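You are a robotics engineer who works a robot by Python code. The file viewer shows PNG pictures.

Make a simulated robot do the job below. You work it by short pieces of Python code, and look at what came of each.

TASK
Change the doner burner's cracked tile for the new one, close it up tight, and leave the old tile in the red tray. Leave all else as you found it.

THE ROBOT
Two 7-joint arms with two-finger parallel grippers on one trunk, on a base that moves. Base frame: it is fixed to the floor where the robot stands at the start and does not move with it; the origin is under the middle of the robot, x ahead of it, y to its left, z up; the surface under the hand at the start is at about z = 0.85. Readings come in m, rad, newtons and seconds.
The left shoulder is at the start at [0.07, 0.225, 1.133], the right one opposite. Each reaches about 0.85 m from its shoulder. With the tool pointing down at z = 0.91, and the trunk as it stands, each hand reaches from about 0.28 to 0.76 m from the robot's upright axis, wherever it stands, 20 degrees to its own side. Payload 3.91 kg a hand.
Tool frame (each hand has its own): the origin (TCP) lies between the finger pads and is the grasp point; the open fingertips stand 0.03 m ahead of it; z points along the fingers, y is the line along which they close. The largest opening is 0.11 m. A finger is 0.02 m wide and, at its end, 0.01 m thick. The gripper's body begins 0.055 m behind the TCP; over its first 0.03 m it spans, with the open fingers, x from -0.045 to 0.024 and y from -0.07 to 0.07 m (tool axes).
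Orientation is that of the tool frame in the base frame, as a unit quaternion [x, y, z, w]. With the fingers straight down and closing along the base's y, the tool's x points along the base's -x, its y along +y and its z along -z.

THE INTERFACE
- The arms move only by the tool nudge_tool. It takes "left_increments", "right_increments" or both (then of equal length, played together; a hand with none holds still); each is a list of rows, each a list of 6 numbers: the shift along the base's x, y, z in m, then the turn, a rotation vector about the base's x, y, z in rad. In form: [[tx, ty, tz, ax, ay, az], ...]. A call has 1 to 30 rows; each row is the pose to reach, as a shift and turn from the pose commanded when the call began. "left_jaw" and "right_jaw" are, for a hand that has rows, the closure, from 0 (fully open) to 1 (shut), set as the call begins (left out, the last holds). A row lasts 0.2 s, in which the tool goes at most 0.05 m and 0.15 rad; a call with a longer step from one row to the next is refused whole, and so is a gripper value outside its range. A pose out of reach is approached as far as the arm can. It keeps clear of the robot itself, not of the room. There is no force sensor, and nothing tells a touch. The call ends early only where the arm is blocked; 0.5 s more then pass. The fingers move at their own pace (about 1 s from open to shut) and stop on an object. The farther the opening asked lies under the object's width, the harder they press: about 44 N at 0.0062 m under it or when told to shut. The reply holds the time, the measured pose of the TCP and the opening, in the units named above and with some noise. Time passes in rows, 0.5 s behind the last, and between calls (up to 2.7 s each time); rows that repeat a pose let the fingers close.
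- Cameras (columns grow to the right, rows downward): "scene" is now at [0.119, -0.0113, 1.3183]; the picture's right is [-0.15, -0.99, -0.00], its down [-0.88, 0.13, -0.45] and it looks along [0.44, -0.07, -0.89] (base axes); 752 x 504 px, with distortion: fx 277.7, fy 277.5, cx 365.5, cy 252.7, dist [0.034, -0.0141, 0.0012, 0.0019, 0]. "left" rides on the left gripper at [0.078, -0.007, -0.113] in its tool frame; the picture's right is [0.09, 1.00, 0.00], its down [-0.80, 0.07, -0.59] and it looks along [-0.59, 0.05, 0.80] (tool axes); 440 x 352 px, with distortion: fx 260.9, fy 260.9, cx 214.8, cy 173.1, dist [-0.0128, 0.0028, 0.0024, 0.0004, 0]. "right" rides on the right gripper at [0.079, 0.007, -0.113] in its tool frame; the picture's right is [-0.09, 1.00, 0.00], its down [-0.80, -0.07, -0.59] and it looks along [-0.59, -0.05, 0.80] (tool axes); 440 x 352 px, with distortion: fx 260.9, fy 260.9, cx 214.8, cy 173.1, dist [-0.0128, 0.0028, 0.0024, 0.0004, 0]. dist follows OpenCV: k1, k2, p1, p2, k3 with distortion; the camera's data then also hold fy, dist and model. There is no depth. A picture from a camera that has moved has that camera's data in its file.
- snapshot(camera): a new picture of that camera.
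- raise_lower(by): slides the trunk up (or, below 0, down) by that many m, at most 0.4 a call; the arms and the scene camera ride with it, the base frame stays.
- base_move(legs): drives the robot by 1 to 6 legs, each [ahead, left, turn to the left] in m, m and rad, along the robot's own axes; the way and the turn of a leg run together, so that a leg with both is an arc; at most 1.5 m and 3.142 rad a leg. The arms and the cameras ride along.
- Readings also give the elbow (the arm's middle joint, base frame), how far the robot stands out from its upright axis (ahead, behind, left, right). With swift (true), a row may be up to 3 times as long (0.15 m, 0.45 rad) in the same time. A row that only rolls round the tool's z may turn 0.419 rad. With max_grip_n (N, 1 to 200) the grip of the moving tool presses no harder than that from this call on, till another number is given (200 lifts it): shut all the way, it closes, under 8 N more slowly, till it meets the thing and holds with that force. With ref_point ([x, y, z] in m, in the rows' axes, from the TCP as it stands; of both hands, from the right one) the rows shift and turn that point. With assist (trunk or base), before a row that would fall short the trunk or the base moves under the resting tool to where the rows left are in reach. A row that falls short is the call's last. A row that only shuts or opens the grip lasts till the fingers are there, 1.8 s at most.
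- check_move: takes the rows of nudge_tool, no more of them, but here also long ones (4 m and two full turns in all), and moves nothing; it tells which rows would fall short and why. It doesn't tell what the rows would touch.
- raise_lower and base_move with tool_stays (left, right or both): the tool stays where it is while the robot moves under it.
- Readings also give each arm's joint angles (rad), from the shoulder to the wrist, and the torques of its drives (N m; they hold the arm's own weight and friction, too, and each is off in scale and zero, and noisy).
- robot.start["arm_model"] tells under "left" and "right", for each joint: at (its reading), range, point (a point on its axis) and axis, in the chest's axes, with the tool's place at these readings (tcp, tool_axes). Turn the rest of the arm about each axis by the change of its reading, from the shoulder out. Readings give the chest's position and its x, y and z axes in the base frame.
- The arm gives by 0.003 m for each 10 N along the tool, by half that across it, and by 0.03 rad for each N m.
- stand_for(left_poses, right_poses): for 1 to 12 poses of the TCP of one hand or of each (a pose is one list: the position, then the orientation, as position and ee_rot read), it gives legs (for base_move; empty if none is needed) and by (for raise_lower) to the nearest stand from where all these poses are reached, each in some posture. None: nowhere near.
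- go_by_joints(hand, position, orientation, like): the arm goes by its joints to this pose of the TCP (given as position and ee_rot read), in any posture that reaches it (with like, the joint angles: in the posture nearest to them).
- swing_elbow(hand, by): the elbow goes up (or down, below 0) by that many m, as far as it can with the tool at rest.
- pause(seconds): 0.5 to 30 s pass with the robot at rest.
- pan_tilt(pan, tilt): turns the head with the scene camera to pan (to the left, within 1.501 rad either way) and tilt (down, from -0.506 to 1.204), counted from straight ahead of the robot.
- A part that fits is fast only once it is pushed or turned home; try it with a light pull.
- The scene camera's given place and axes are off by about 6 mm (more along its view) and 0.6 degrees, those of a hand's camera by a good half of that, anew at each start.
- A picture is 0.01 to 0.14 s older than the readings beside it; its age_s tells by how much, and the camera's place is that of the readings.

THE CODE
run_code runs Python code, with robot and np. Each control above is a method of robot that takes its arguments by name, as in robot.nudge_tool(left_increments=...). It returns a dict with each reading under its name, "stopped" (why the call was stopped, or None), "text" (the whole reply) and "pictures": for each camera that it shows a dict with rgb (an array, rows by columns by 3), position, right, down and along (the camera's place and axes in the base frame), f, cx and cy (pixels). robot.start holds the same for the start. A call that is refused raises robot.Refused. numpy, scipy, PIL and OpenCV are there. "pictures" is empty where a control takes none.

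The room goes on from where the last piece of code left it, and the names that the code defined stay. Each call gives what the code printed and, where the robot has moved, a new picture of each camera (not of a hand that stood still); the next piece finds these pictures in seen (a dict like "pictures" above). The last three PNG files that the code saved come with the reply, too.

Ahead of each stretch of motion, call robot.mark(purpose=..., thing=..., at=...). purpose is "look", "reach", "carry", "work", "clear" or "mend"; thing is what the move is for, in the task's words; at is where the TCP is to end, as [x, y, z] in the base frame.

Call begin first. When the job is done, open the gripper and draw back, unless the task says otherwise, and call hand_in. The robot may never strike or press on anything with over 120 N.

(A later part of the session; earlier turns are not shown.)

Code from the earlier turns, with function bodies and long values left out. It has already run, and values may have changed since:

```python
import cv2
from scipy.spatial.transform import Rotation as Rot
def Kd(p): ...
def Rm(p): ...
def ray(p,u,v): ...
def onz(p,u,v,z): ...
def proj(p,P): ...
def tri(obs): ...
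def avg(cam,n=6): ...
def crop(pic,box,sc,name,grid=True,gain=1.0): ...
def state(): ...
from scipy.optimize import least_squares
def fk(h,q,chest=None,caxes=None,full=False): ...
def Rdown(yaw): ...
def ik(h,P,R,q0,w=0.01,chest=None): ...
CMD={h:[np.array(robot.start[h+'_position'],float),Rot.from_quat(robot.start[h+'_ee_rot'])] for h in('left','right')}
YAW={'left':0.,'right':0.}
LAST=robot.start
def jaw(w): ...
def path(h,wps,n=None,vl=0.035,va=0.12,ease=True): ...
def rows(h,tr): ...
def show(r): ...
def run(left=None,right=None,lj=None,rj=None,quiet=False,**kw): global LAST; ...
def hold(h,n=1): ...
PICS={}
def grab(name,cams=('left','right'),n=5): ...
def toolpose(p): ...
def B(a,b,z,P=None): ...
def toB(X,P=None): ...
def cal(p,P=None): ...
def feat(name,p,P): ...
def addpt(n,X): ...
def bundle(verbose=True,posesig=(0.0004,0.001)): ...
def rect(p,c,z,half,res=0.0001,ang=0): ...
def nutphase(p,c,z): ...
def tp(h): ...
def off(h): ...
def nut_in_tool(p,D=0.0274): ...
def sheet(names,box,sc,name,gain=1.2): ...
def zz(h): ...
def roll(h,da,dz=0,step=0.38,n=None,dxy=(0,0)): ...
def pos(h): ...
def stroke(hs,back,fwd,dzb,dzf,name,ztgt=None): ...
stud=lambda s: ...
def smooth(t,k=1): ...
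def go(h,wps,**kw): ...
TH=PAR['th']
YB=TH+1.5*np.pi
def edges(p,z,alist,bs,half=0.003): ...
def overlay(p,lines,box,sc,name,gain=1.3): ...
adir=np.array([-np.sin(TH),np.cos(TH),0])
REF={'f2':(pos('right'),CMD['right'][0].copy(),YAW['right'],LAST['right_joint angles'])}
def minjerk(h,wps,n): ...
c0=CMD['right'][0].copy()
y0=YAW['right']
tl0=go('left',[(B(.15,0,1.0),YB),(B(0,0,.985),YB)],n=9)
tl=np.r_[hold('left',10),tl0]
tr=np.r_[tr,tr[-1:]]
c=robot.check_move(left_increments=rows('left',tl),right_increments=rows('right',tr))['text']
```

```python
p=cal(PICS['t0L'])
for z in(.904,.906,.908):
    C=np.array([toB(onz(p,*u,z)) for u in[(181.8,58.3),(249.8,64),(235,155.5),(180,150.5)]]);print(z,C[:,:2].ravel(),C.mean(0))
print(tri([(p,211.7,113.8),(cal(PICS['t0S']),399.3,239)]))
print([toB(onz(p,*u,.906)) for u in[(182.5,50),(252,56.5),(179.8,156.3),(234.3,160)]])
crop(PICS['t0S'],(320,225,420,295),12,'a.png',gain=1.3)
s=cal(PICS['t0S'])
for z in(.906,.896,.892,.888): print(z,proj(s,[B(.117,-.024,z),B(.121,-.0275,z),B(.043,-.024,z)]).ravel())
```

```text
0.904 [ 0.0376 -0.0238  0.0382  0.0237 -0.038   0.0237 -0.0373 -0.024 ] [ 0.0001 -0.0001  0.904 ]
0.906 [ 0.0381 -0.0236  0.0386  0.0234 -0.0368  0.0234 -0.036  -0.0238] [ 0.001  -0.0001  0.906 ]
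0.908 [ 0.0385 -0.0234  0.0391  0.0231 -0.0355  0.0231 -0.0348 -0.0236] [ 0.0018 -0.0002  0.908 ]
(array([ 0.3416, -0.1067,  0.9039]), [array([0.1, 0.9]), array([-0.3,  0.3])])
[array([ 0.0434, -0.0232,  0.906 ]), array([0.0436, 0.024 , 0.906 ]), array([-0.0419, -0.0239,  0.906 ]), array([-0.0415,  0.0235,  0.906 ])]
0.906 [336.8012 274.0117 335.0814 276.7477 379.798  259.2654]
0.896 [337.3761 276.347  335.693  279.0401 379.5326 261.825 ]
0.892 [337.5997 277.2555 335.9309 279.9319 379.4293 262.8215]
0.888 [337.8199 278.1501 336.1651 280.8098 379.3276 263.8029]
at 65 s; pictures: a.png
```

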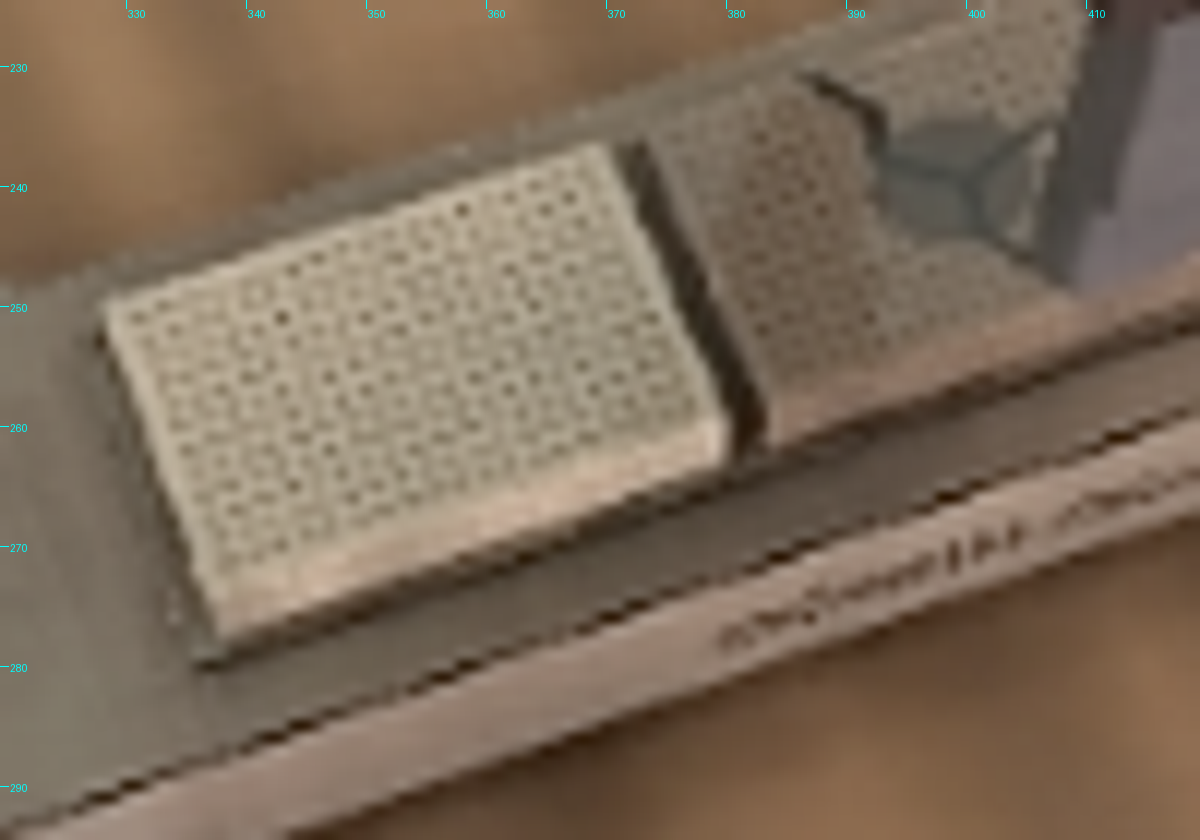

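```python
robot.mark(purpose='reach',thing='the cracked tile',at=list(B(0,0,.925)))
run(left=go('left',[(B(0,0,.9255),YB)],n=5))
grab('t1',('left',)); print(toB(pos('left')),toB(toolpose(PICS['t1L'])[0]))
box3=lambda a0,z:[B(a0+sa*.0375,sb*.0237,z) for sa,sb in[(1,1),(1,-1),(-1,-1),(-1,1),(1,1)]]
overlay(PICS['t1L'],[box3(0,.9045)],(80,0,360,220),4,'a.png')
```

```text
left [ 0.3408 -0.1055  0.9261] err mm [-1.3  1.7 -1.1] yaw 4.92 rot err [-0.    -0.     0.001] open 0.068 q [2.161, -0.11, -1.868, 1.792, -1.079, 0.489, 2.143] tq [18.96, 5.85, 7.92, -3.32, 0.08, 0.04, 0.11]
right [ 0.4004 -0.3898  0.9871] err mm [-1.3 -0.5  2.3] yaw 4.91 rot err [-0.003 -0.003  0.004] open 0.0556 q [-0.134, 2.26, 0.113, 2.025, -1.18, 0.569, -2.684] tq [10.47, 9.99, 7.9, -5.79, 0.03, 0.09, 0.11]
[-0.0012  0.0002  0.9262] [-0.0016  0.0004  0.9263]
at 66 s; pictures: scene, left, a.png
```

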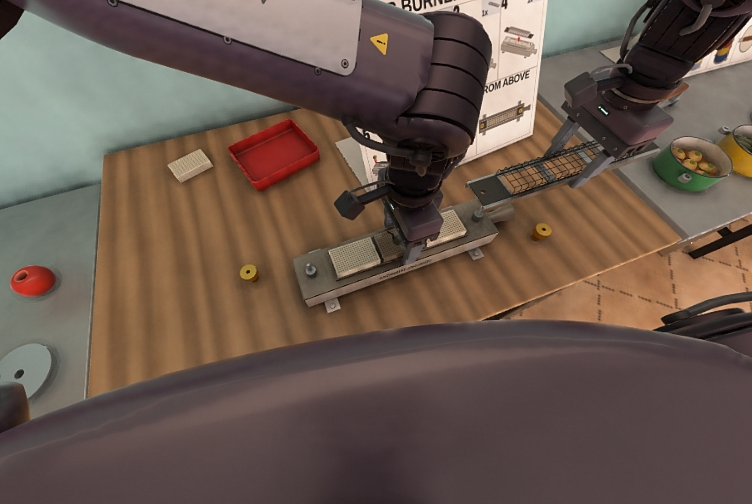

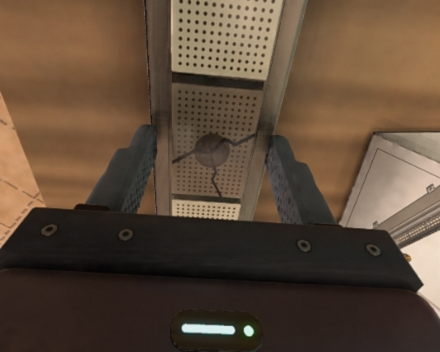

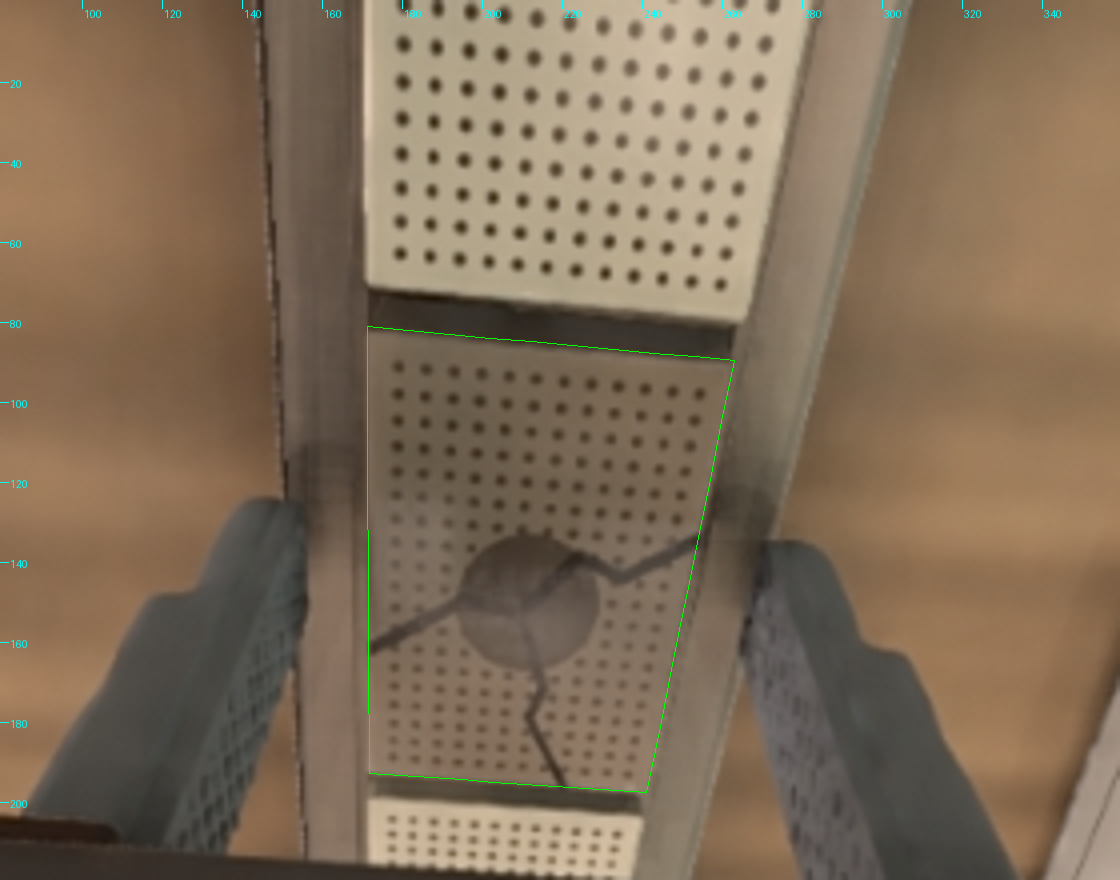

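```python
t=hold('left',6);t[:,:3]+=adir*.001+[0,0,-.001]
run(left=t,lj=0,max_grip_n=15)
grab('t2',('left',)); REF['t2']=(pos('left'),CMD['left'][0].copy(),YAW['left']); print(toB(pos('left')))
if 0.043<LAST['left_opening']<0.05:
    robot.mark(purpose='carry',thing='the cracked tile, to the red tray',at=[.6237,.1134,.89])
    run(left=path('left',[(CMD['left'][0]+[0,0,.022],YAW['left'])],n=4))
    grab('t3',('left','scene')); REF['t3']=(pos('left'),CMD['left'][0].copy(),YAW['left']); print(toB(pos('left')))
    sheet(['t2L','t3L'],(120,0,300,220),4,'a.png',gain=1.5)
    crop(PICS['t3S'],(280,180,530,320),5,'b.png',gain=1.3)
```

```text
left [ 0.3418 -0.1053  0.9258] err mm [-0.1  1.  -0.4] yaw 4.92 rot err [ 0.002 -0.001  0.001] open 0.0476 q [2.175, -0.113, -1.876, 1.796, -1.065, 0.497, 2.15] tq [19.36, 5.36, 7.11, -3.2, 0.02, 0.06, 0.02]
right [ 0.4004 -0.3896  0.9874] err mm [-1.3 -0.3  2.6] yaw 4.91 rot err [-0.003 -0.003  0.004] open 0.0556 q [-0.133, 2.262, 0.115, 2.023, -1.182, 0.571, -2.686] tq [10.09, 10.25, 8.01, -5.73, -0.02, 0.0, 0.06]
[-0.0008  0.0008  0.9261]
left [ 0.3406 -0.1046  0.9487] err mm [-1.3  1.7  0.5] yaw 4.92 rot err [-0.    -0.     0.001] open 0.0475 q [2.211, -0.087, -1.838, 1.801, -1.096, 0.543, 2.14] tq [19.79, 7.07, 8.16, -3.18, 0.02, 0.09, 0.12]
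right [ 0.4005 -0.3899  0.9871] err mm [-1.2 -0.6  2.3] yaw 4.91 rot err [-0.003 -0.003  0.004] open 0.0556 q [-0.133, 2.262, 0.115, 2.023, -1.182, 0.571, -2.686] tq [10.24, 10.06, 7.98, -5.83, 0.0, 0.05, 0.07]
[ 0.0005 -0.0005  0.9491]
at 70 s; pictures: scene, left, a.png, b.png
```

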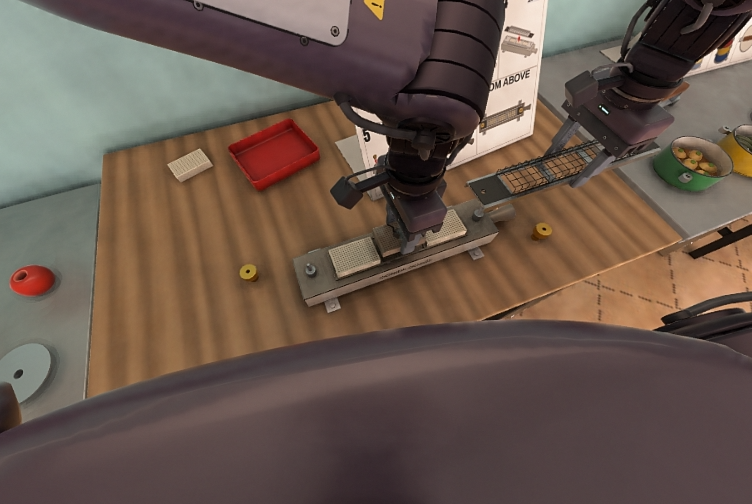

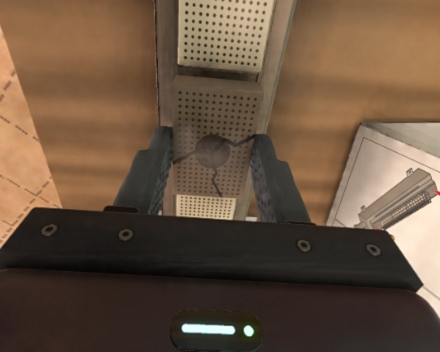

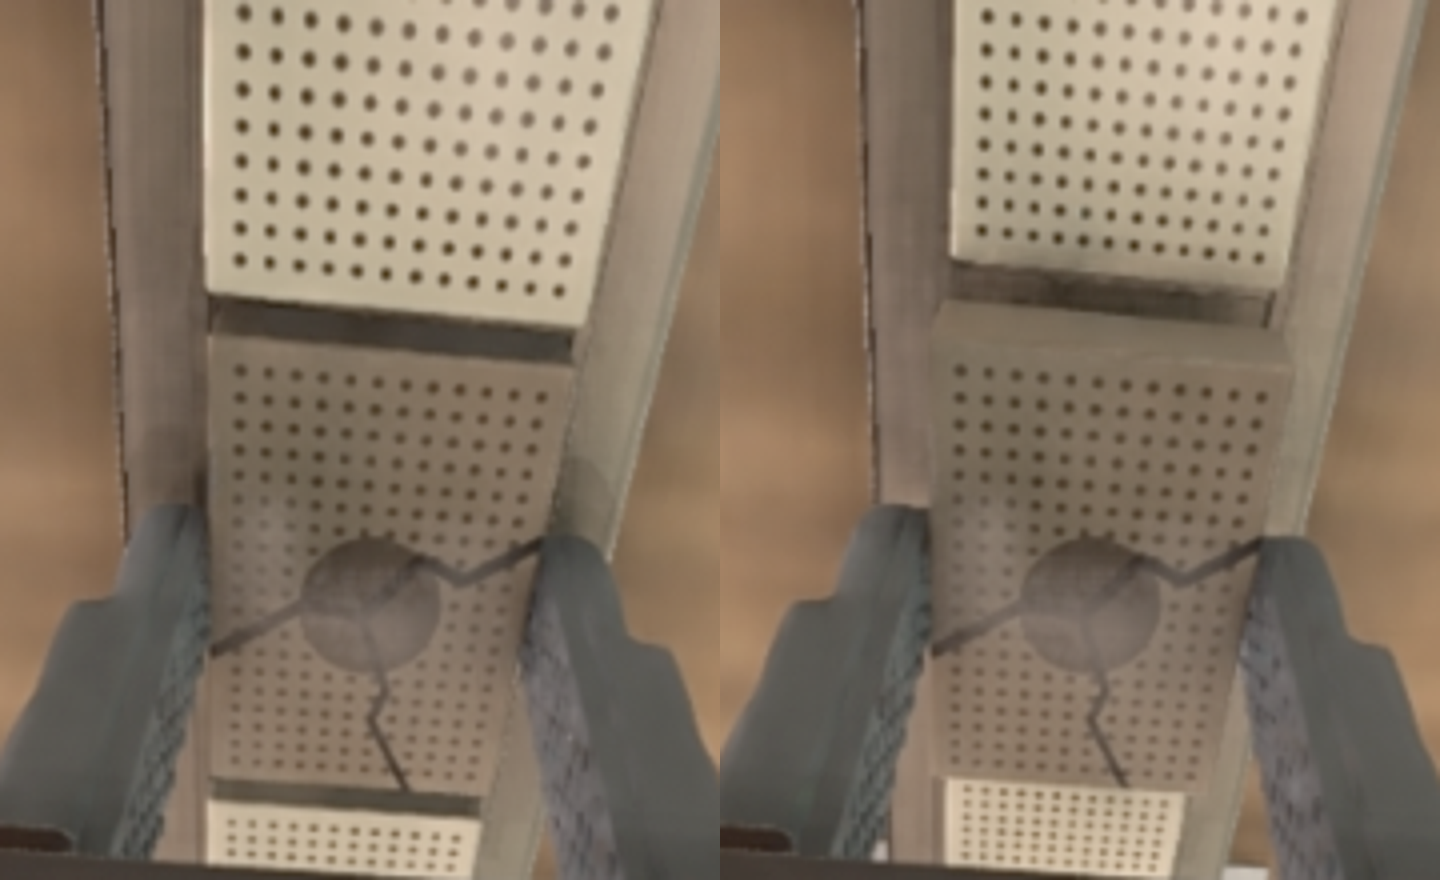

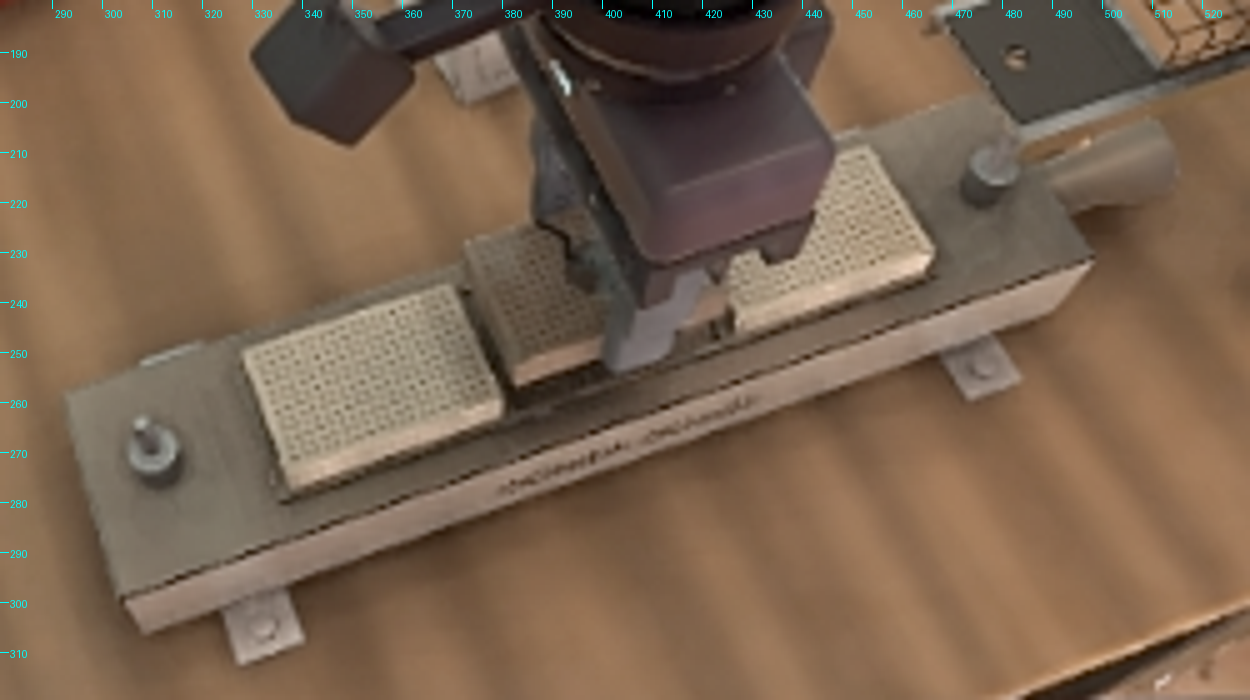

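```python
p=cal(PICS['t3S']);crop(PICS['t3S'],(215,105,335,205),9,'a.png')
TR=np.array([.622,.112]);YT=5.25
pl=pos('left')
tl=go('left',[(pl+[0,0.005,.035],YB),([.39,.03,.995],YB+.1),([.56,.105,.98],YT-.03),(np.r_[TR,.95],YT),(np.r_[TR,.915],YT)],vl=0.033)
tl=smooth(tl)
c=robot.check_move(left_increments=rows('left',tl))['text'];print(c,len(tl))
if c=='every row is in reach':
    run(left=tl); grab('t4',('left','scene')); print(pos('left'))
    crop(PICS['t4L'],(0,0,440,220),3,'a.png',gain=1.3); crop(PICS['t4S'],(280,180,530,320),5,'b.png',gain=1.3)
```

```text
every row is in reach 16
left [0.6233 0.1114 0.9136] err mm [-0.5  1.3 -0.5] yaw 5.25 rot err [ 0.002 -0.004  0.002] open 0.0475 q [1.97, 0.098, -2.306, 1.025, -1.164, 0.684, 1.461] tq [32.45, 2.08, 6.25, -3.59, 0.11, 0.01, 0.07]
right [ 0.4    -0.3899  0.9873] err mm [-1.7 -0.6  2.5] yaw 4.91 rot err [-0.004 -0.002  0.004] open 0.0556 q [-0.124, 2.258, 0.106, 2.028, -1.183, 0.569, -2.69] tq [10.51, 9.46, 7.49, -5.77, -0.04, 0.06, 0.05]
[0.6227 0.1109 0.914 ]
at 73 s; pictures: scene, left, a.png, b.png
```

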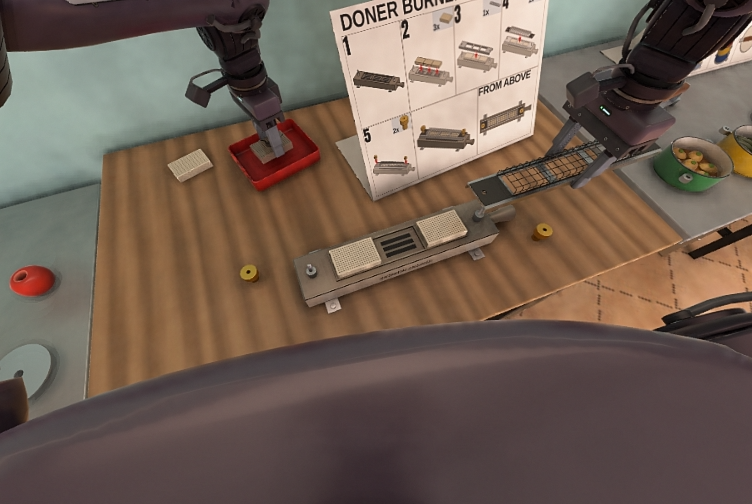

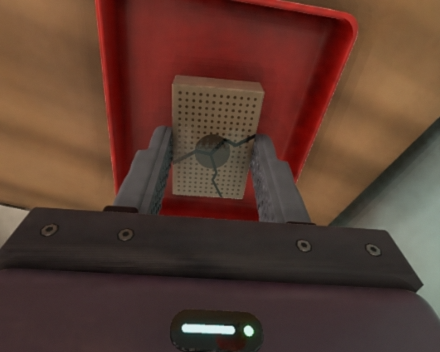

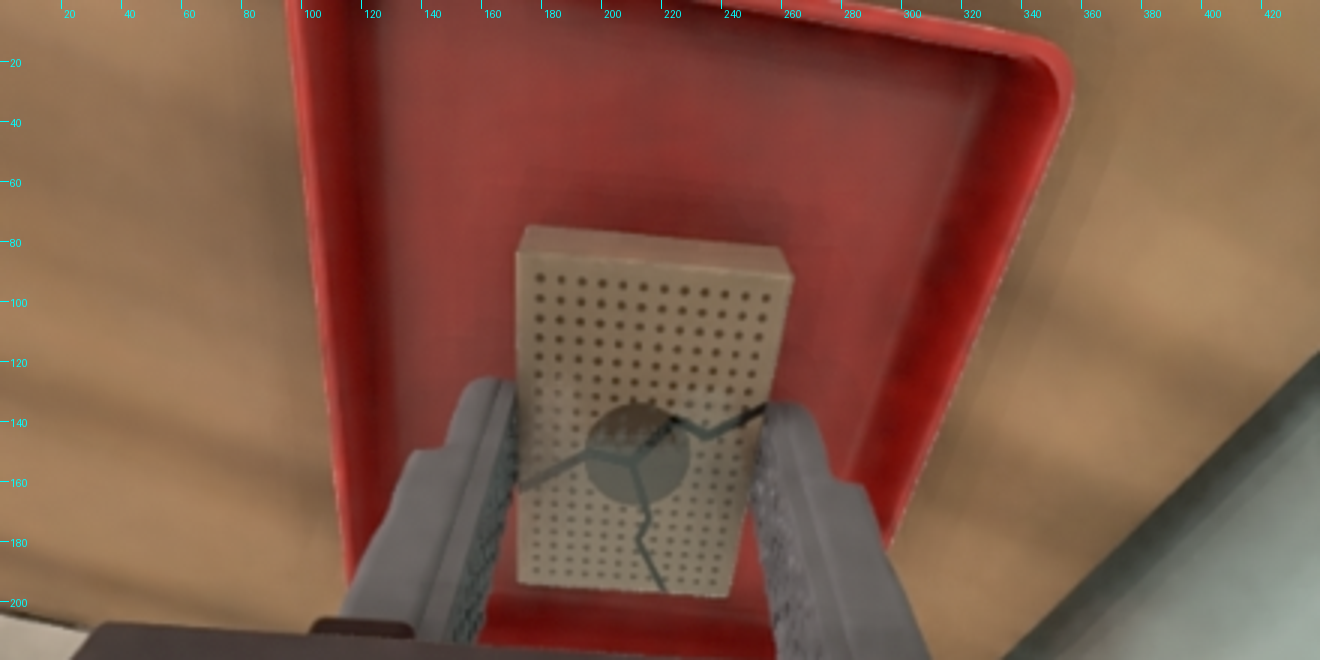

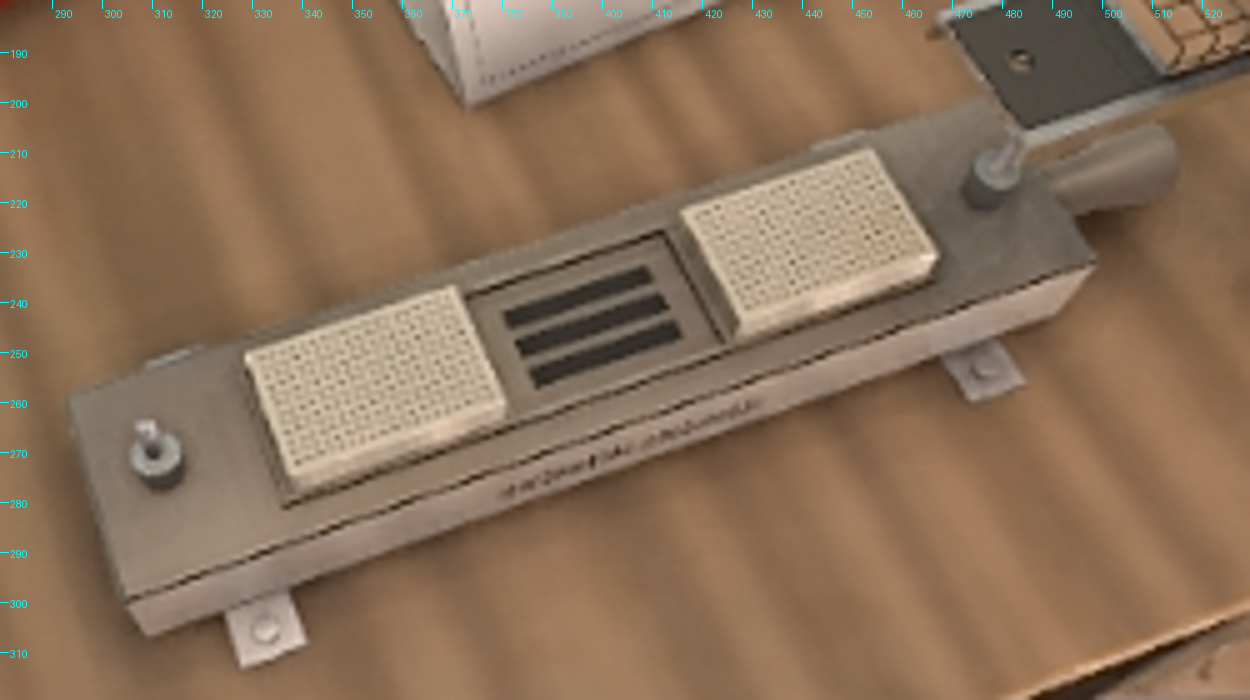

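```python
pl=pos('left')
run(left=go('left',[(np.r_[pl[:2],.8895],YT)],n=5)); print(pos('left'))
robot.mark(purpose='clear',thing='the cracked tile in the red tray',at=[.6227,.111,.94])
run(left=hold('left'),lj=0.066,quiet=True)
grab('t5',('left',),2)
NT=np.array([.6175,.294]);YN=YB+np.radians(122.3-90)-TH;print(YN)
pl=pos('left')
robot.mark(purpose='reach',thing='the new tile',at=[.6175,.294,.888])
tl=go('left',[(pl+[0,0,.05],YT),([.62,.17,.96],YT),([.618,.27,.955],YN),(np.r_[NT,.93],YN)],vl=0.033)
c=robot.check_move(left_increments=rows('left',tl))['text'];print(c,len(tl))
if c=='every row is in reach':
    run(left=tl,lj=0.07); grab('u0',('left','scene')); print(pos('left'))
    crop(PICS['u0L'],(120,40,320,220),5,'a.png',gain=1.2); crop(PICS['u0S'],(150,90,350,220),5,'b.png',gain=1.3)
```

```text
left [0.6232 0.1119 0.8913] err mm [-0.6  1.8  1.7] yaw 5.25 rot err [ 0.002 -0.004  0.002] open 0.0475 q [1.925, 0.105, -2.302, 1.019, -1.136, 0.648, 1.471] tq [29.92, 0.8, 5.23, -3.76, 0.0, 0.08, -0.08]
right [ 0.3999 -0.3909  0.987 ] err mm [-1.8 -1.6  2.2] yaw 4.91 rot err [-0.003 -0.003  0.004] open 0.0556 q [-0.124, 2.258, 0.108, 2.026, -1.183, 0.569, -2.69] tq [9.75, 10.0, 7.96, -5.69, 0.1, 0.03, 0.06]
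[0.6229 0.112  0.8917]
5.276130328778858
every row is in reach 9
left [0.6194 0.2942 0.9286] err mm [ 1.7  2.3 -0.7] yaw 5.28 rot err [ 0.003  0.001 -0.003] open 0.0697 q [2.047, 0.438, -2.41, 1.091, -1.204, 0.656, 1.154] tq [30.48, -2.5, 6.24, -4.1, -0.01, 0.05, 0.06]
right [ 0.4001 -0.3908  0.9869] err mm [-1.6 -1.5  2.1] yaw 4.91 rot err [-0.003 -0.003  0.004] open 0.0556 q [-0.124, 2.257, 0.106, 2.025, -1.182, 0.569, -2.691] tq [10.16, 10.21, 7.99, -5.89, 0.02, 0.07, 0.03]
[0.6188 0.2943 0.9288]
at 78 s; pictures: scene, left, a.png, b.png
```

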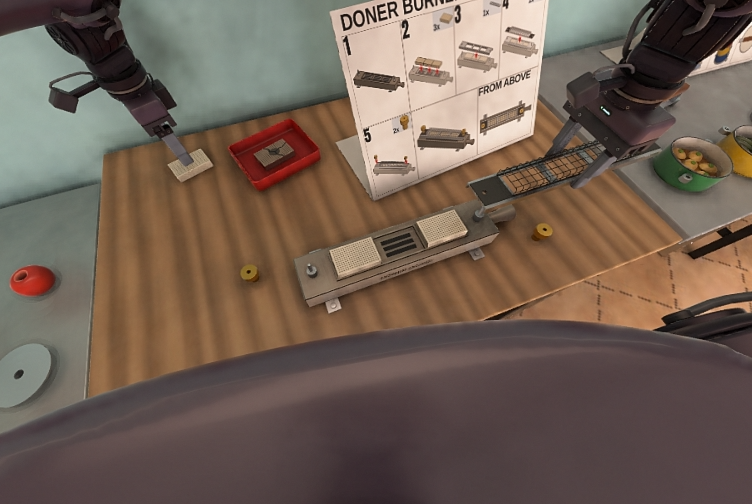

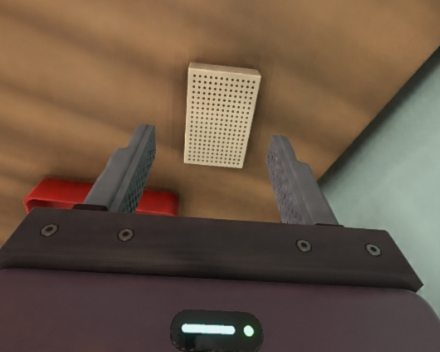

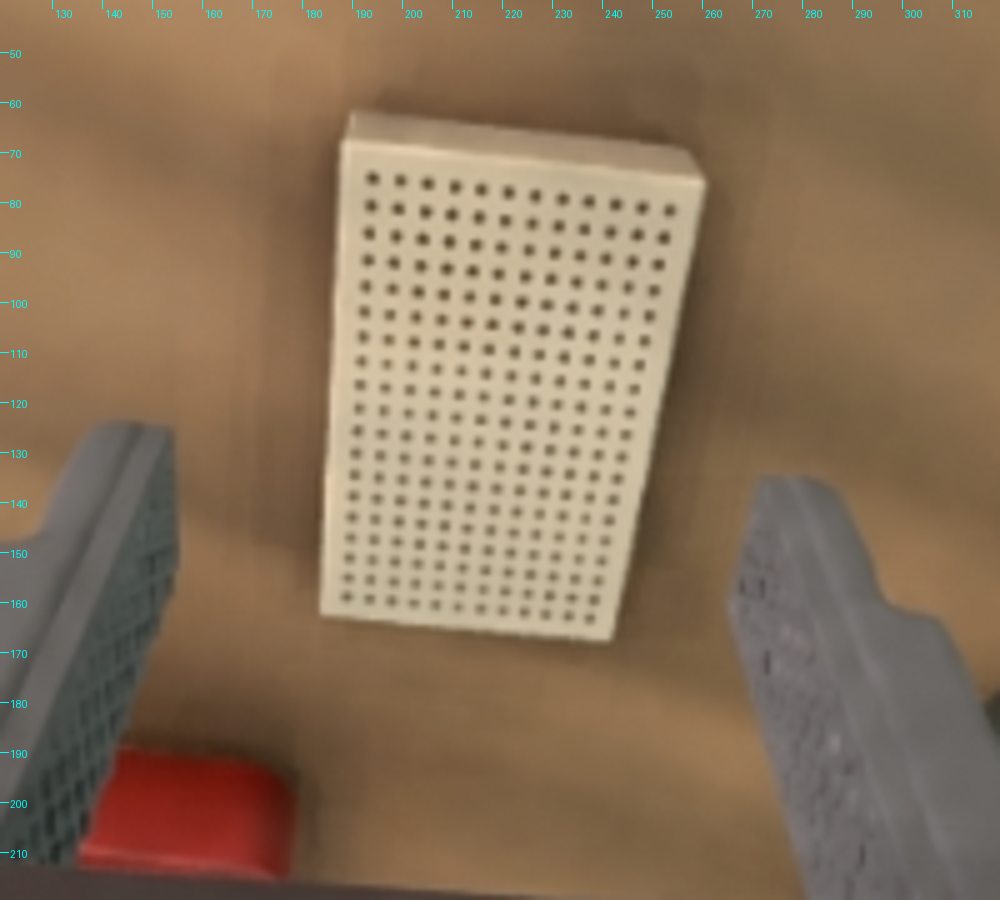

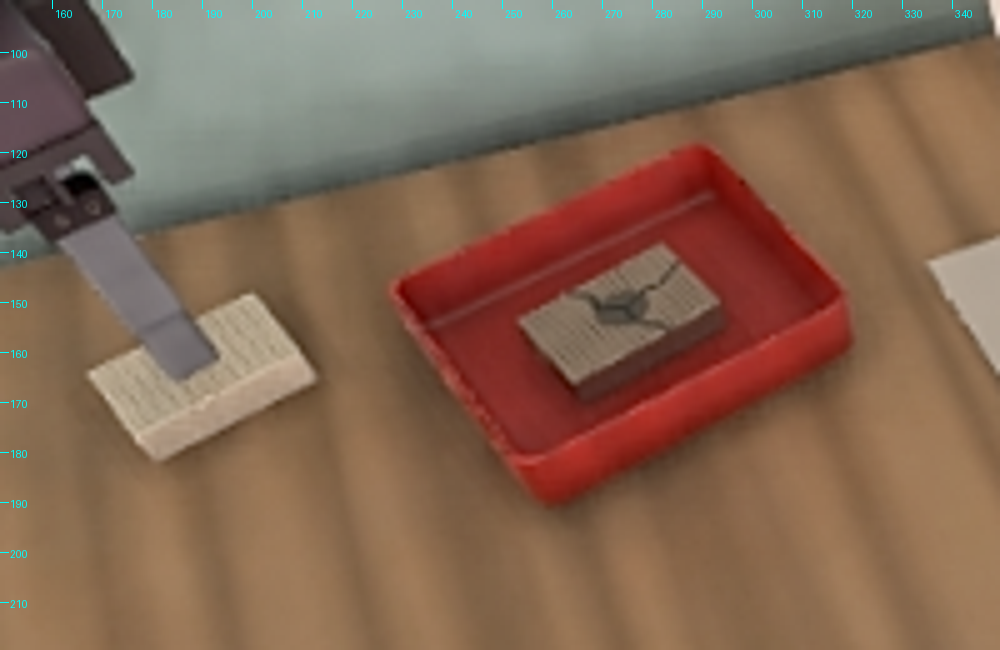

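```python
p=cal(PICS['u0L']);uv=[(187.5,67.5),(260.3,75.3),(241.8,167.3),(183.2,161.8)]
for z in(.864,.866,.868):
    C=np.array([onz(p,*u,z) for u in uv]);print(z,C.mean(0),np.linalg.norm(np.roll(C,1,0)-C,axis=1),np.degrees(np.arctan2(*(C[0]+C[1]-C[2]-C[3])[1::-1])),np.degrees(np.arctan2(*(C[1]+C[2]-C[0]-C[3])[1::-1]))+90)
C=np.array([onz(p,*u,.866) for u in uv]);ang=np.arctan2(*(C[0]+C[1]-C[2]-C[3])[1::-1])
T,R=toolpose(PICS['u0L']);ye=(R*Rdown(YAW['left']).inv()).as_rotvec()[2]
YN=ang+np.pi-ye; d=np.r_[C.mean(0)[:2],.8875]-T; print(YN,d)
tl=path('left',[(CMD['left'][0]+d*[1,1,.5],YN),(CMD['left'][0]+d,YN)],n=5)
run(left=tl); grab('u1',('left',)); print(pos('left'))
sheet(['t1L','u1L'],(120,0,300,220),4,'a.png',gain=1.2)
```

```text
0.864 [0.6232 0.2947 0.864 ] [0.0746 0.0483 0.0751 0.0486] 121.18462830656087 120.9978916218754
0.866 [0.6226 0.2955 0.866 ] [0.0737 0.0478 0.0743 0.0481] 121.18462830656084 120.99789162187538
0.868 [0.622  0.2962 0.868 ] [0.0729 0.0472 0.0734 0.0475] 121.18462830656087 120.9978916218754
5.2619280476535195 [ 0.0043  0.001  -0.0415]
left [0.6225 0.2942 0.8865] err mm [ 0.5  1.2 -1.2] yaw 5.26 rot err [0.003 0.001 0.004] open 0.0697 q [1.941, 0.456, -2.349, 1.058, -1.187, 0.578, 1.136] tq [31.13, -1.59, 6.82, -3.49, 0.03, 0.01, 0.06]
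right [ 0.4002 -0.3906  0.9869] err mm [-1.5 -1.3  2.1] yaw 4.91 rot err [-0.003 -0.003  0.004] open 0.0556 q [-0.126, 2.257, 0.105, 2.026, -1.182, 0.567, -2.691] tq [9.85, 10.09, 8.1, -6.22, 0.04, 0.1, 0.06]
[0.6216 0.2942 0.8873]
at 79 s; pictures: scene, left, a.png
```

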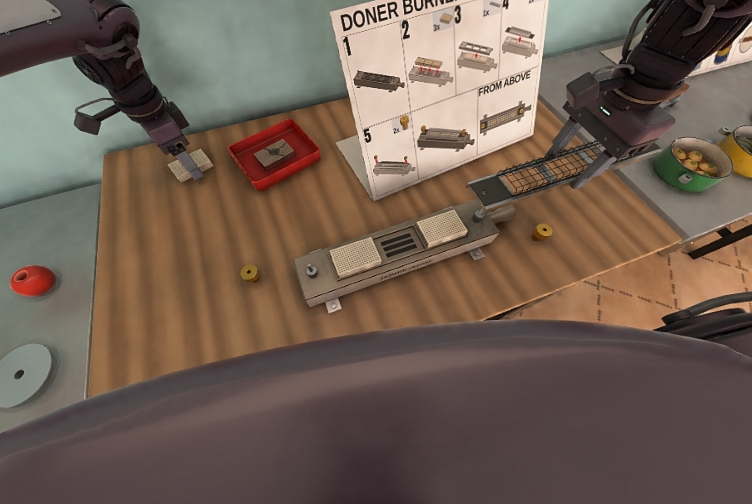

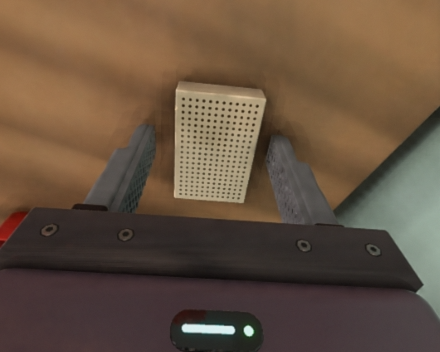

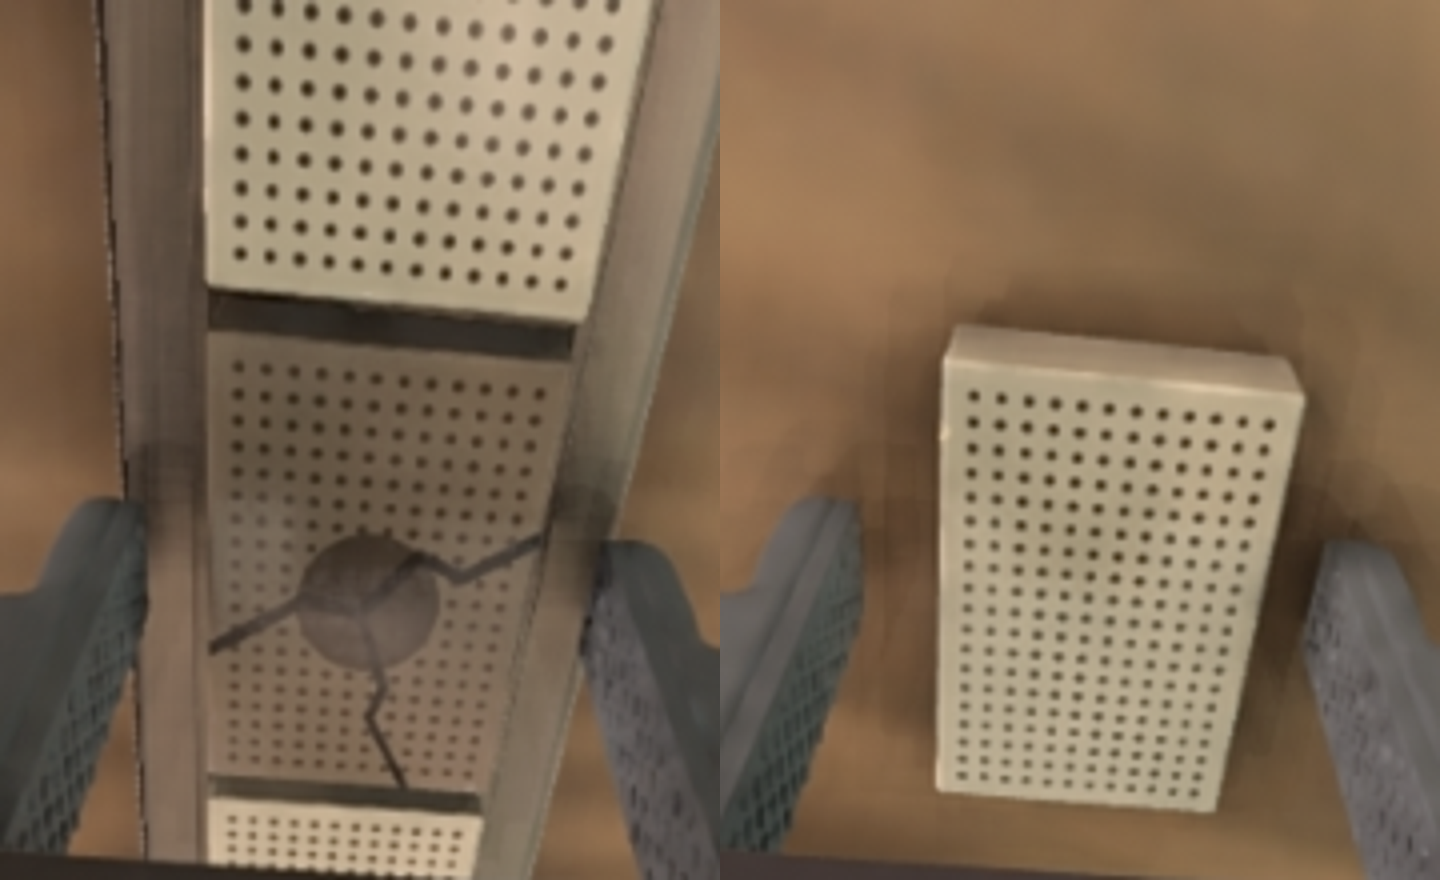

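```python
from scipy import ndimage as ndi
from scipy.spatial import cKDTree
def blobs(p,s=1.0):
    g=cv2.cvtColor(p['rgb'],cv2.COLOR_RGB2GRAY).astype(float); g=np.log(g+10)
    L=ndi.gaussian_laplace(g,s); mx=(L==ndi.maximum_filter(L,3))&(L>0.012)
    mx[[0,-1]]=0;mx[:,[0,-1]]=0
    out=[]
    for v,u in zip(*np.nonzero(mx)):
        hx=L[v,u-1]-2*L[v,u]+L[v,u+1];hy=L[v-1,u]-2*L[v,u]+L[v+1,u]
        if hx<0 and hy<0 and 0.25<hx/hy<4: out.append([u+.5*(L[v,u-1]-L[v,u+1])/hx,v+.5*(L[v-1,u]-L[v+1,u])/hy])
    return np.array(out)
def intool(p):
    """calibrated camera expressed in the tool frame"""
    T,R=toolpose(p);q=cal(p);q['position']=R.inv().apply(q['position']-T);M=R.inv().as_matrix()@Rm(q);q['right'],q['down'],q['along']=M.T;return q
PIT=0.0036
GRID=np.array([[(i-9)*PIT,(j-5.5)*PIT,0] for i in range(19) for j in range(12)])
def fitgrid(p,x0,tol=(2,1.5,1,.7,.7),free=6,grid=None):
    """x=(x,y,z,yaw,rx,ry) of a tile top in tool frame"""
    q=intool(p);bl=blobs(p);tree=cKDTree(bl);x=np.array(x0,float);G=GRID if grid is None else grid
    W=lambda x:Rot.from_rotvec([x[4],x[5],x[3]]).apply(G)+x[:3]
    for t in tol:
        uv=proj(q,W(x));d,i=tree.query(uv);ok=(d<t)&(uv[:,1]<205)
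        s=least_squares(lambda y:(proj(q,W(np.r_[y,x[free:]])[ok])-bl[i[ok]]).ravel(),x[:free],x_scale=[.001]*3+[.01]*(free-3),loss='soft_l1',f_scale=.3);x[:free]=s.x
    return x,ok.sum(),s.fun.std()
def fromcorner(p,uv,ij,z):
    q=intool(p);X=onz(q,*uv,z);return np.r_[X-[(ij[0]-9)*PIT,(ij[1]-5.5)*PIT,0],0,0,0]
for n,uv in(('t1L',(179,91.3)),('t2L',(179.7,92.3)),('t3L',(179.7,92.3)),('u1L',(183,98.7))):
    x0=fromcorner(PICS[n],uv,(18,0),.0215);print(n,x0[:3]); 
    print('  ',*fitgrid(PICS[n],x0,free=4)); print('  ',*fitgrid(PICS[n],x0))
```

```text
t1L [ 0.002  -0.0003  0.0215]
   [ 0.0026 -0.0003  0.0194  0.0014  0.      0.    ] 183 0.3129764188374392
   [ 0.0016 -0.0003  0.0211  0.003   0.001  -0.0324] 185 0.16617089540249688
t2L [0.0015 0.0001 0.0215]
   [ 0.0022 -0.      0.0192 -0.0005  0.      0.    ] 179 0.3064222156949951
   [ 0.0012  0.0001  0.021   0.0016  0.0021 -0.0325] 187 0.16583864172278875
t3L [0.0015 0.0001 0.0215]
   [ 0.0022 -0.      0.0192 -0.0005  0.      0.    ] 176 0.30672065769799284
   [ 0.0012  0.0001  0.021   0.0016  0.0016 -0.0327] 185 0.16492984554720416
u1L [-0.0018  0.0019  0.0215]
   [-0.0013  0.0014  0.0194  0.0087  0.      0.    ] 222 0.30145224973362444
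   [-0.0024  0.0015  0.0213  0.0115  0.0034 -0.0349] 228 0.13272559739435058
at 79 s; pictures: none, as the robot has not moved
```

```python
best=[]
for px in np.arange(.00350,.00375,.00002):
    G=np.array([[(i-9)*px,(j-5.5)*.00362,0] for i in range(19) for j in range(12)])
    x,n,e=fitgrid(PICS['u1L'],[-.002,.0015,.0205,.01,0,0],free=4,grid=G);best.append((e,px,n,x))
for b in sorted(best,key=lambda b:b[0])[:3]:print(b)
px=min(best,key=lambda b:b[0])[1];GRID=np.array([[(i-9)*px,(j-5.5)*.00362,0] for i in range(19) for j in range(12)])
xo=fitgrid(PICS['t2L'],[.0015,0,.0205,0,0,0],free=4)[0];xn=fitgrid(PICS['u1L'],[-.002,.0015,.0205,.01,0,0],free=4)[0];print(xo,xn)
R=Rdown(YAW['left']);d=R.apply([xn[0]-xo[0],xn[1]-xo[1],0])
t=hold('left',6);t[:,:3]+=d;t[:,3]-=xn[3]-xo[3]
run(left=t,lj=0,max_grip_n=15); grab('u2',('left',)); print(fitgrid(PICS['u2L'],xo,free=4,tol=(2.5,2,1,.7,.7)))
crop(PICS['u2L'],(120,40,320,220),4,'a.png',gain=1.2)
pl=pos('left')
tl=go('left',[(pl+[0,0,.05],YAW['left']),([.55,.23,.985],YAW['left']-.07),([.38,.02,.995],YB+.04),(B(0.01,0,.985),YB),(B(0,0,.9505),YB)],vl=0.033)
tl=smooth(tl)
c=robot.check_move(left_increments=rows('left',tl))['text'];print(c,len(tl))
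if c=='every row is in reach' and .044<LAST['left_opening']<.05:
    robot.mark(purpose='carry',thing='the new tile, into the burner',at=list(B(0,0,.926)))
    run(left=tl); grab('u3',('left','scene'),8); print(toB(pos('left')))
    sheet(['t3L','u3L'],(120,0,300,220),4,'a.png',gain=1.2)
```

```text
(np.float64(0.074414731588627), np.float64(0.0037200000000000006), np.int64(228), array([-0.0034,  0.0016,  0.0228,  0.0094,  0.    ,  0.    ]))
(np.float64(0.07968285897998599), np.float64(0.0037000000000000006), np.int64(228), array([-0.0031,  0.0016,  0.0223,  0.0095,  0.    ,  0.    ]))
(np.float64(0.11286467128338395), np.float64(0.0037400000000000007), np.int64(228), array([-0.0038,  0.0016,  0.0233,  0.0094,  0.    ,  0.    ]))
[0.0001 0.0001 0.0226 0.0002 0.     0.    ] [-0.0034  0.0016  0.0228  0.0094  0.      0.    ]
left [0.624  0.2933 0.8873] err mm [-1.2  2.6 -0.4] yaw 5.25 rot err [0.003 0.001 0.002] open 0.0474 q [1.936, 0.44, -2.353, 1.035, -1.189, 0.592, 1.122] tq [29.37, -1.34, 5.65, -3.13, -0.01, -0.04, 0.03]
right [ 0.4001 -0.3908  0.9869] err mm [-1.6 -1.5  2.1] yaw 4.91 rot err [-0.003 -0.003  0.004] open 0.0556 q [-0.126, 2.257, 0.106, 2.026, -1.182, 0.567, -2.691] tq [10.13, 10.45, 8.02, -5.77, 0.02, 0.06, 0.07]
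(array([0.0006, 0.0001, 0.0238, 0.0013, 0.    , 0.    ]), np.int64(228), np.float64(0.08133479292793971))
every row is in reach 20
left [ 0.343  -0.106   0.9482] err mm [ 0.4  1.1 -2.3] yaw 4.92 rot err [0.003 0.    0.002] open 0.0474 q [2.171, -0.089, -1.81, 1.782, -1.147, 0.52, 2.115] tq [18.97, 5.74, 8.06, -3.51, 0.04, 0.01, -0.04]
right [ 0.4001 -0.391   0.9868] err mm [-1.6 -1.7  2. ] yaw 4.91 rot err [-0.003 -0.003  0.004] open 0.0556 q [-0.131, 2.26, 0.112, 2.025, -1.182, 0.569, -2.686] tq [10.3, 10.09, 7.93, -5.72, 0.02, 0.06, 0.09]
[-0.0017  0.0011  0.949 ]
at 87 s; pictures: scene, left, a.png
```

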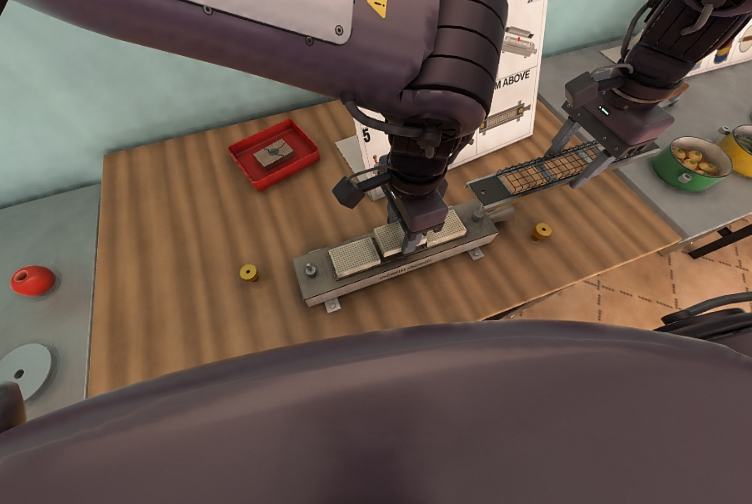

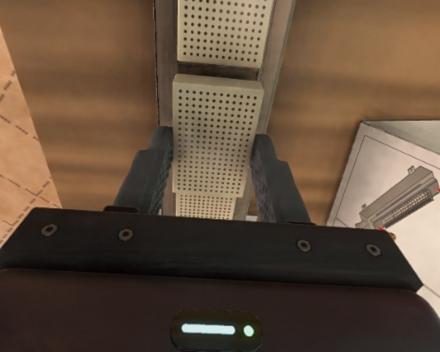

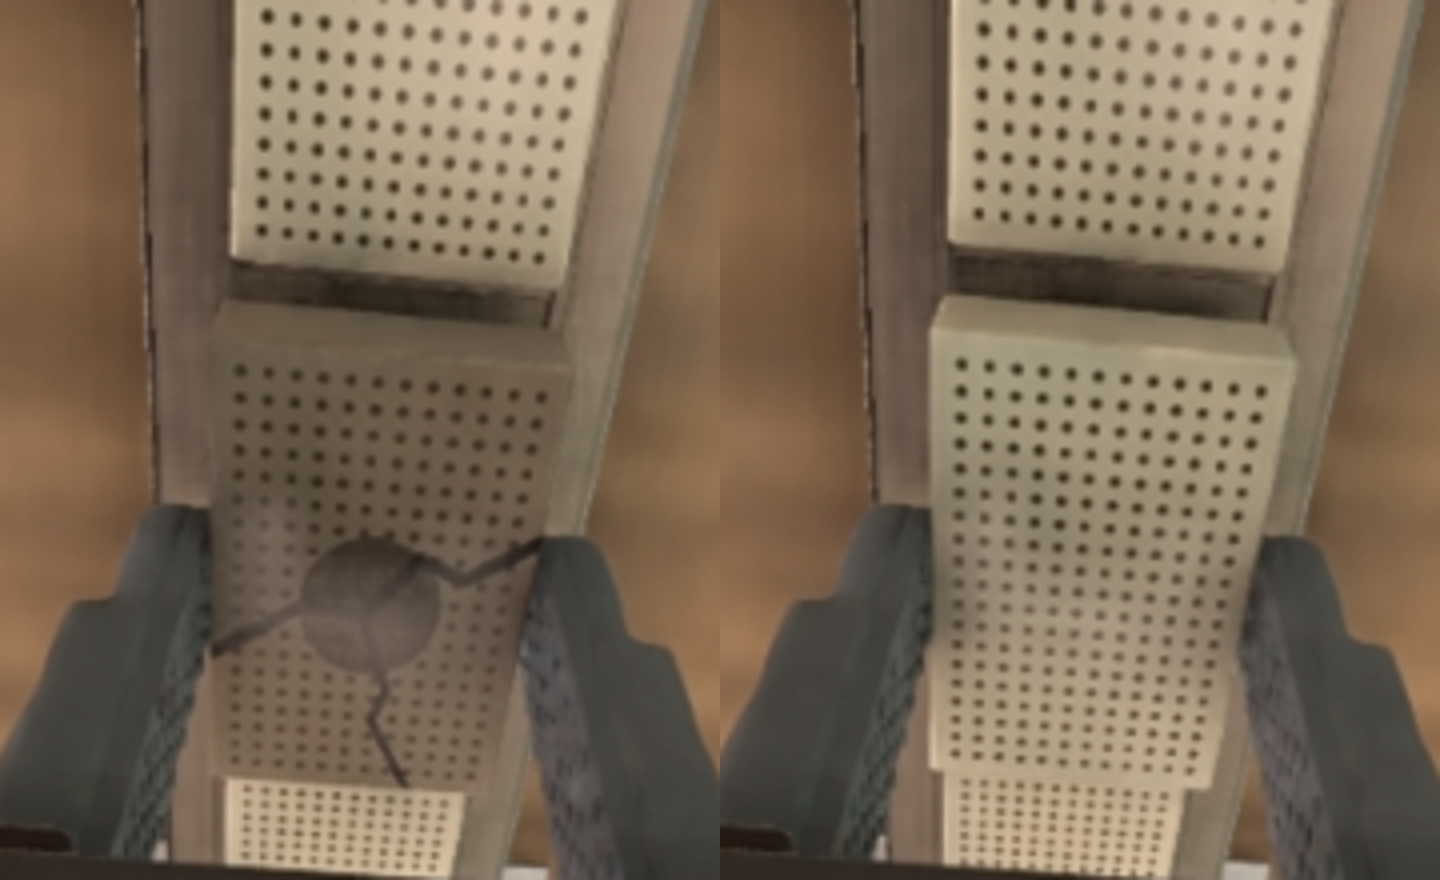

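```python
def fitms(p,x0,rng_=(-.0037,-.0018,0,.0018,.0037)):
    res=[]
    for dx in rng_:
        for dy in(-.0012,0,.0012):
            try: x,n,e=fitgrid(p,np.array(x0)+[dx,dy,0,0,0,0],free=4,tol=(2,1.5,1,.7))
            except Exception: continue
            q=intool(p);uv=proj(q,Rot.from_rotvec([0,0,x[3]]).apply(GRID)+x[:3]);vis=((uv[:,1]>1)&(uv[:,1]<205)).sum()
            res.append((n-0.5*(vis-n),n,e,x))
    res.sort(key=lambda r:-r[0]);return res[0][3],res[0][1],res[0][2]
def rel(p,zheld=.023):
    T,R=toolpose(p);tb=toB(T)
    nb=fitms(p,[.0805-tb[0],-tb[1],tb[2]-.9035,0,0,0]);me=fitms(p,[0,0,zheld,0,0,0],(-.001,0,.001))
    d=Rot.from_rotvec([0,0,-nb[0][3]]).apply(me[0][:3]-nb[0][:3])
    print(' nb',nb[0][:4],nb[1],'me',me[0][:4],me[1],'rel',d,'yaw',round(me[0][3]-nb[0][3],4));return d,me[0][3]-nb[0][3],nb[0],me[0]
r1=rel(PICS['t1L']);r2=rel(PICS['t2L']);r3=rel(PICS['t3L']);r4=rel(PICS['u3L'])
```

```text
nb [ 0.0816 -0.0001  0.0227  0.0015] 97 me [ 0.0005 -0.0002  0.0228  0.0019] 185 rel [-0.0811 -0.      0.0001] yaw 0.0004
 nb [ 0.0808 -0.      0.0227  0.0026] 99 me [0.0001 0.0001 0.0226 0.0002] 185 rel [-0.0807  0.0004 -0.    ] yaw -0.0023
 nb [0.0793 0.0005 0.0457 0.0025] 101 me [0.0001 0.0001 0.0226 0.0003] 185 rel [-0.0792 -0.0002 -0.0231] yaw -0.0022
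 nb [0.0816 0.0001 0.0454 0.0018] 92 me [0.0005 0.0001 0.0238 0.0012] 228 rel [-0.0811  0.0002 -0.0217] yaw -0.0006
at 87 s; pictures: none, as the robot has not moved
```

```python
run(left=path('left',[(CMD['left'][0]+[0,0,-.015],YAW['left'])],n=3),quiet=True)
grab('u4',('left',)); r5=rel(PICS['u4L'],.0238)
e=np.array([-.0811,0,0])-r5[0]; d=Rdown(YAW['left']).apply([e[0],e[1],0]); print(d)
if np.linalg.norm(d)<.0025:
    if np.linalg.norm(d)<.0004: d*=0
    c0=CMD['left'][0]+d
    run(left=np.array([np.r_[c0+[0,0,-e[2]*k-m],YAW['left']] for k,m in((.15,0),(.5,0),(.9,0),(1,.0015))]))
    grab('u5',('left','scene')); r6=rel(PICS['u5L'],.0238); print(toB(pos('left')))
    sheet(['t2L','u5L'],(120,0,300,220),4,'a.png',gain=1.2)
```

```text
nb [ 0.0807 -0.      0.0309  0.0017] 98 me [0.0005 0.0001 0.0238 0.0012] 228 rel [-0.0802  0.0003 -0.0071] yaw -0.0005
[-0.0001 -0.001   0.    ]
left [ 0.3412 -0.1065  0.9276] err mm [-1.3  1.6  0.8] yaw 4.92 rot err [0.003 0.    0.002] open 0.0474 q [2.128, -0.105, -1.84, 1.782, -1.127, 0.471, 2.122] tq [17.92, 5.16, 7.17, -2.76, 0.07, 0.04, 0.04]
right [ 0.4    -0.3908  0.987 ] err mm [-1.7 -1.5  2.2] yaw 4.91 rot err [-0.003 -0.003  0.004] open 0.0556 q [-0.131, 2.26, 0.112, 2.025, -1.182, 0.569, -2.686] tq [9.84, 9.87, 7.98, -6.13, 0.1, 0.01, 0.07]
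 nb [0.082  0.0006 0.0238 0.0011] 95 me [0.0005 0.0001 0.0238 0.0012] 228 rel [-0.0814 -0.0004 -0.0001] yaw 0.0001
[-0.0015 -0.0001  0.9283]
at 89 s; pictures: scene, left, a.png
```

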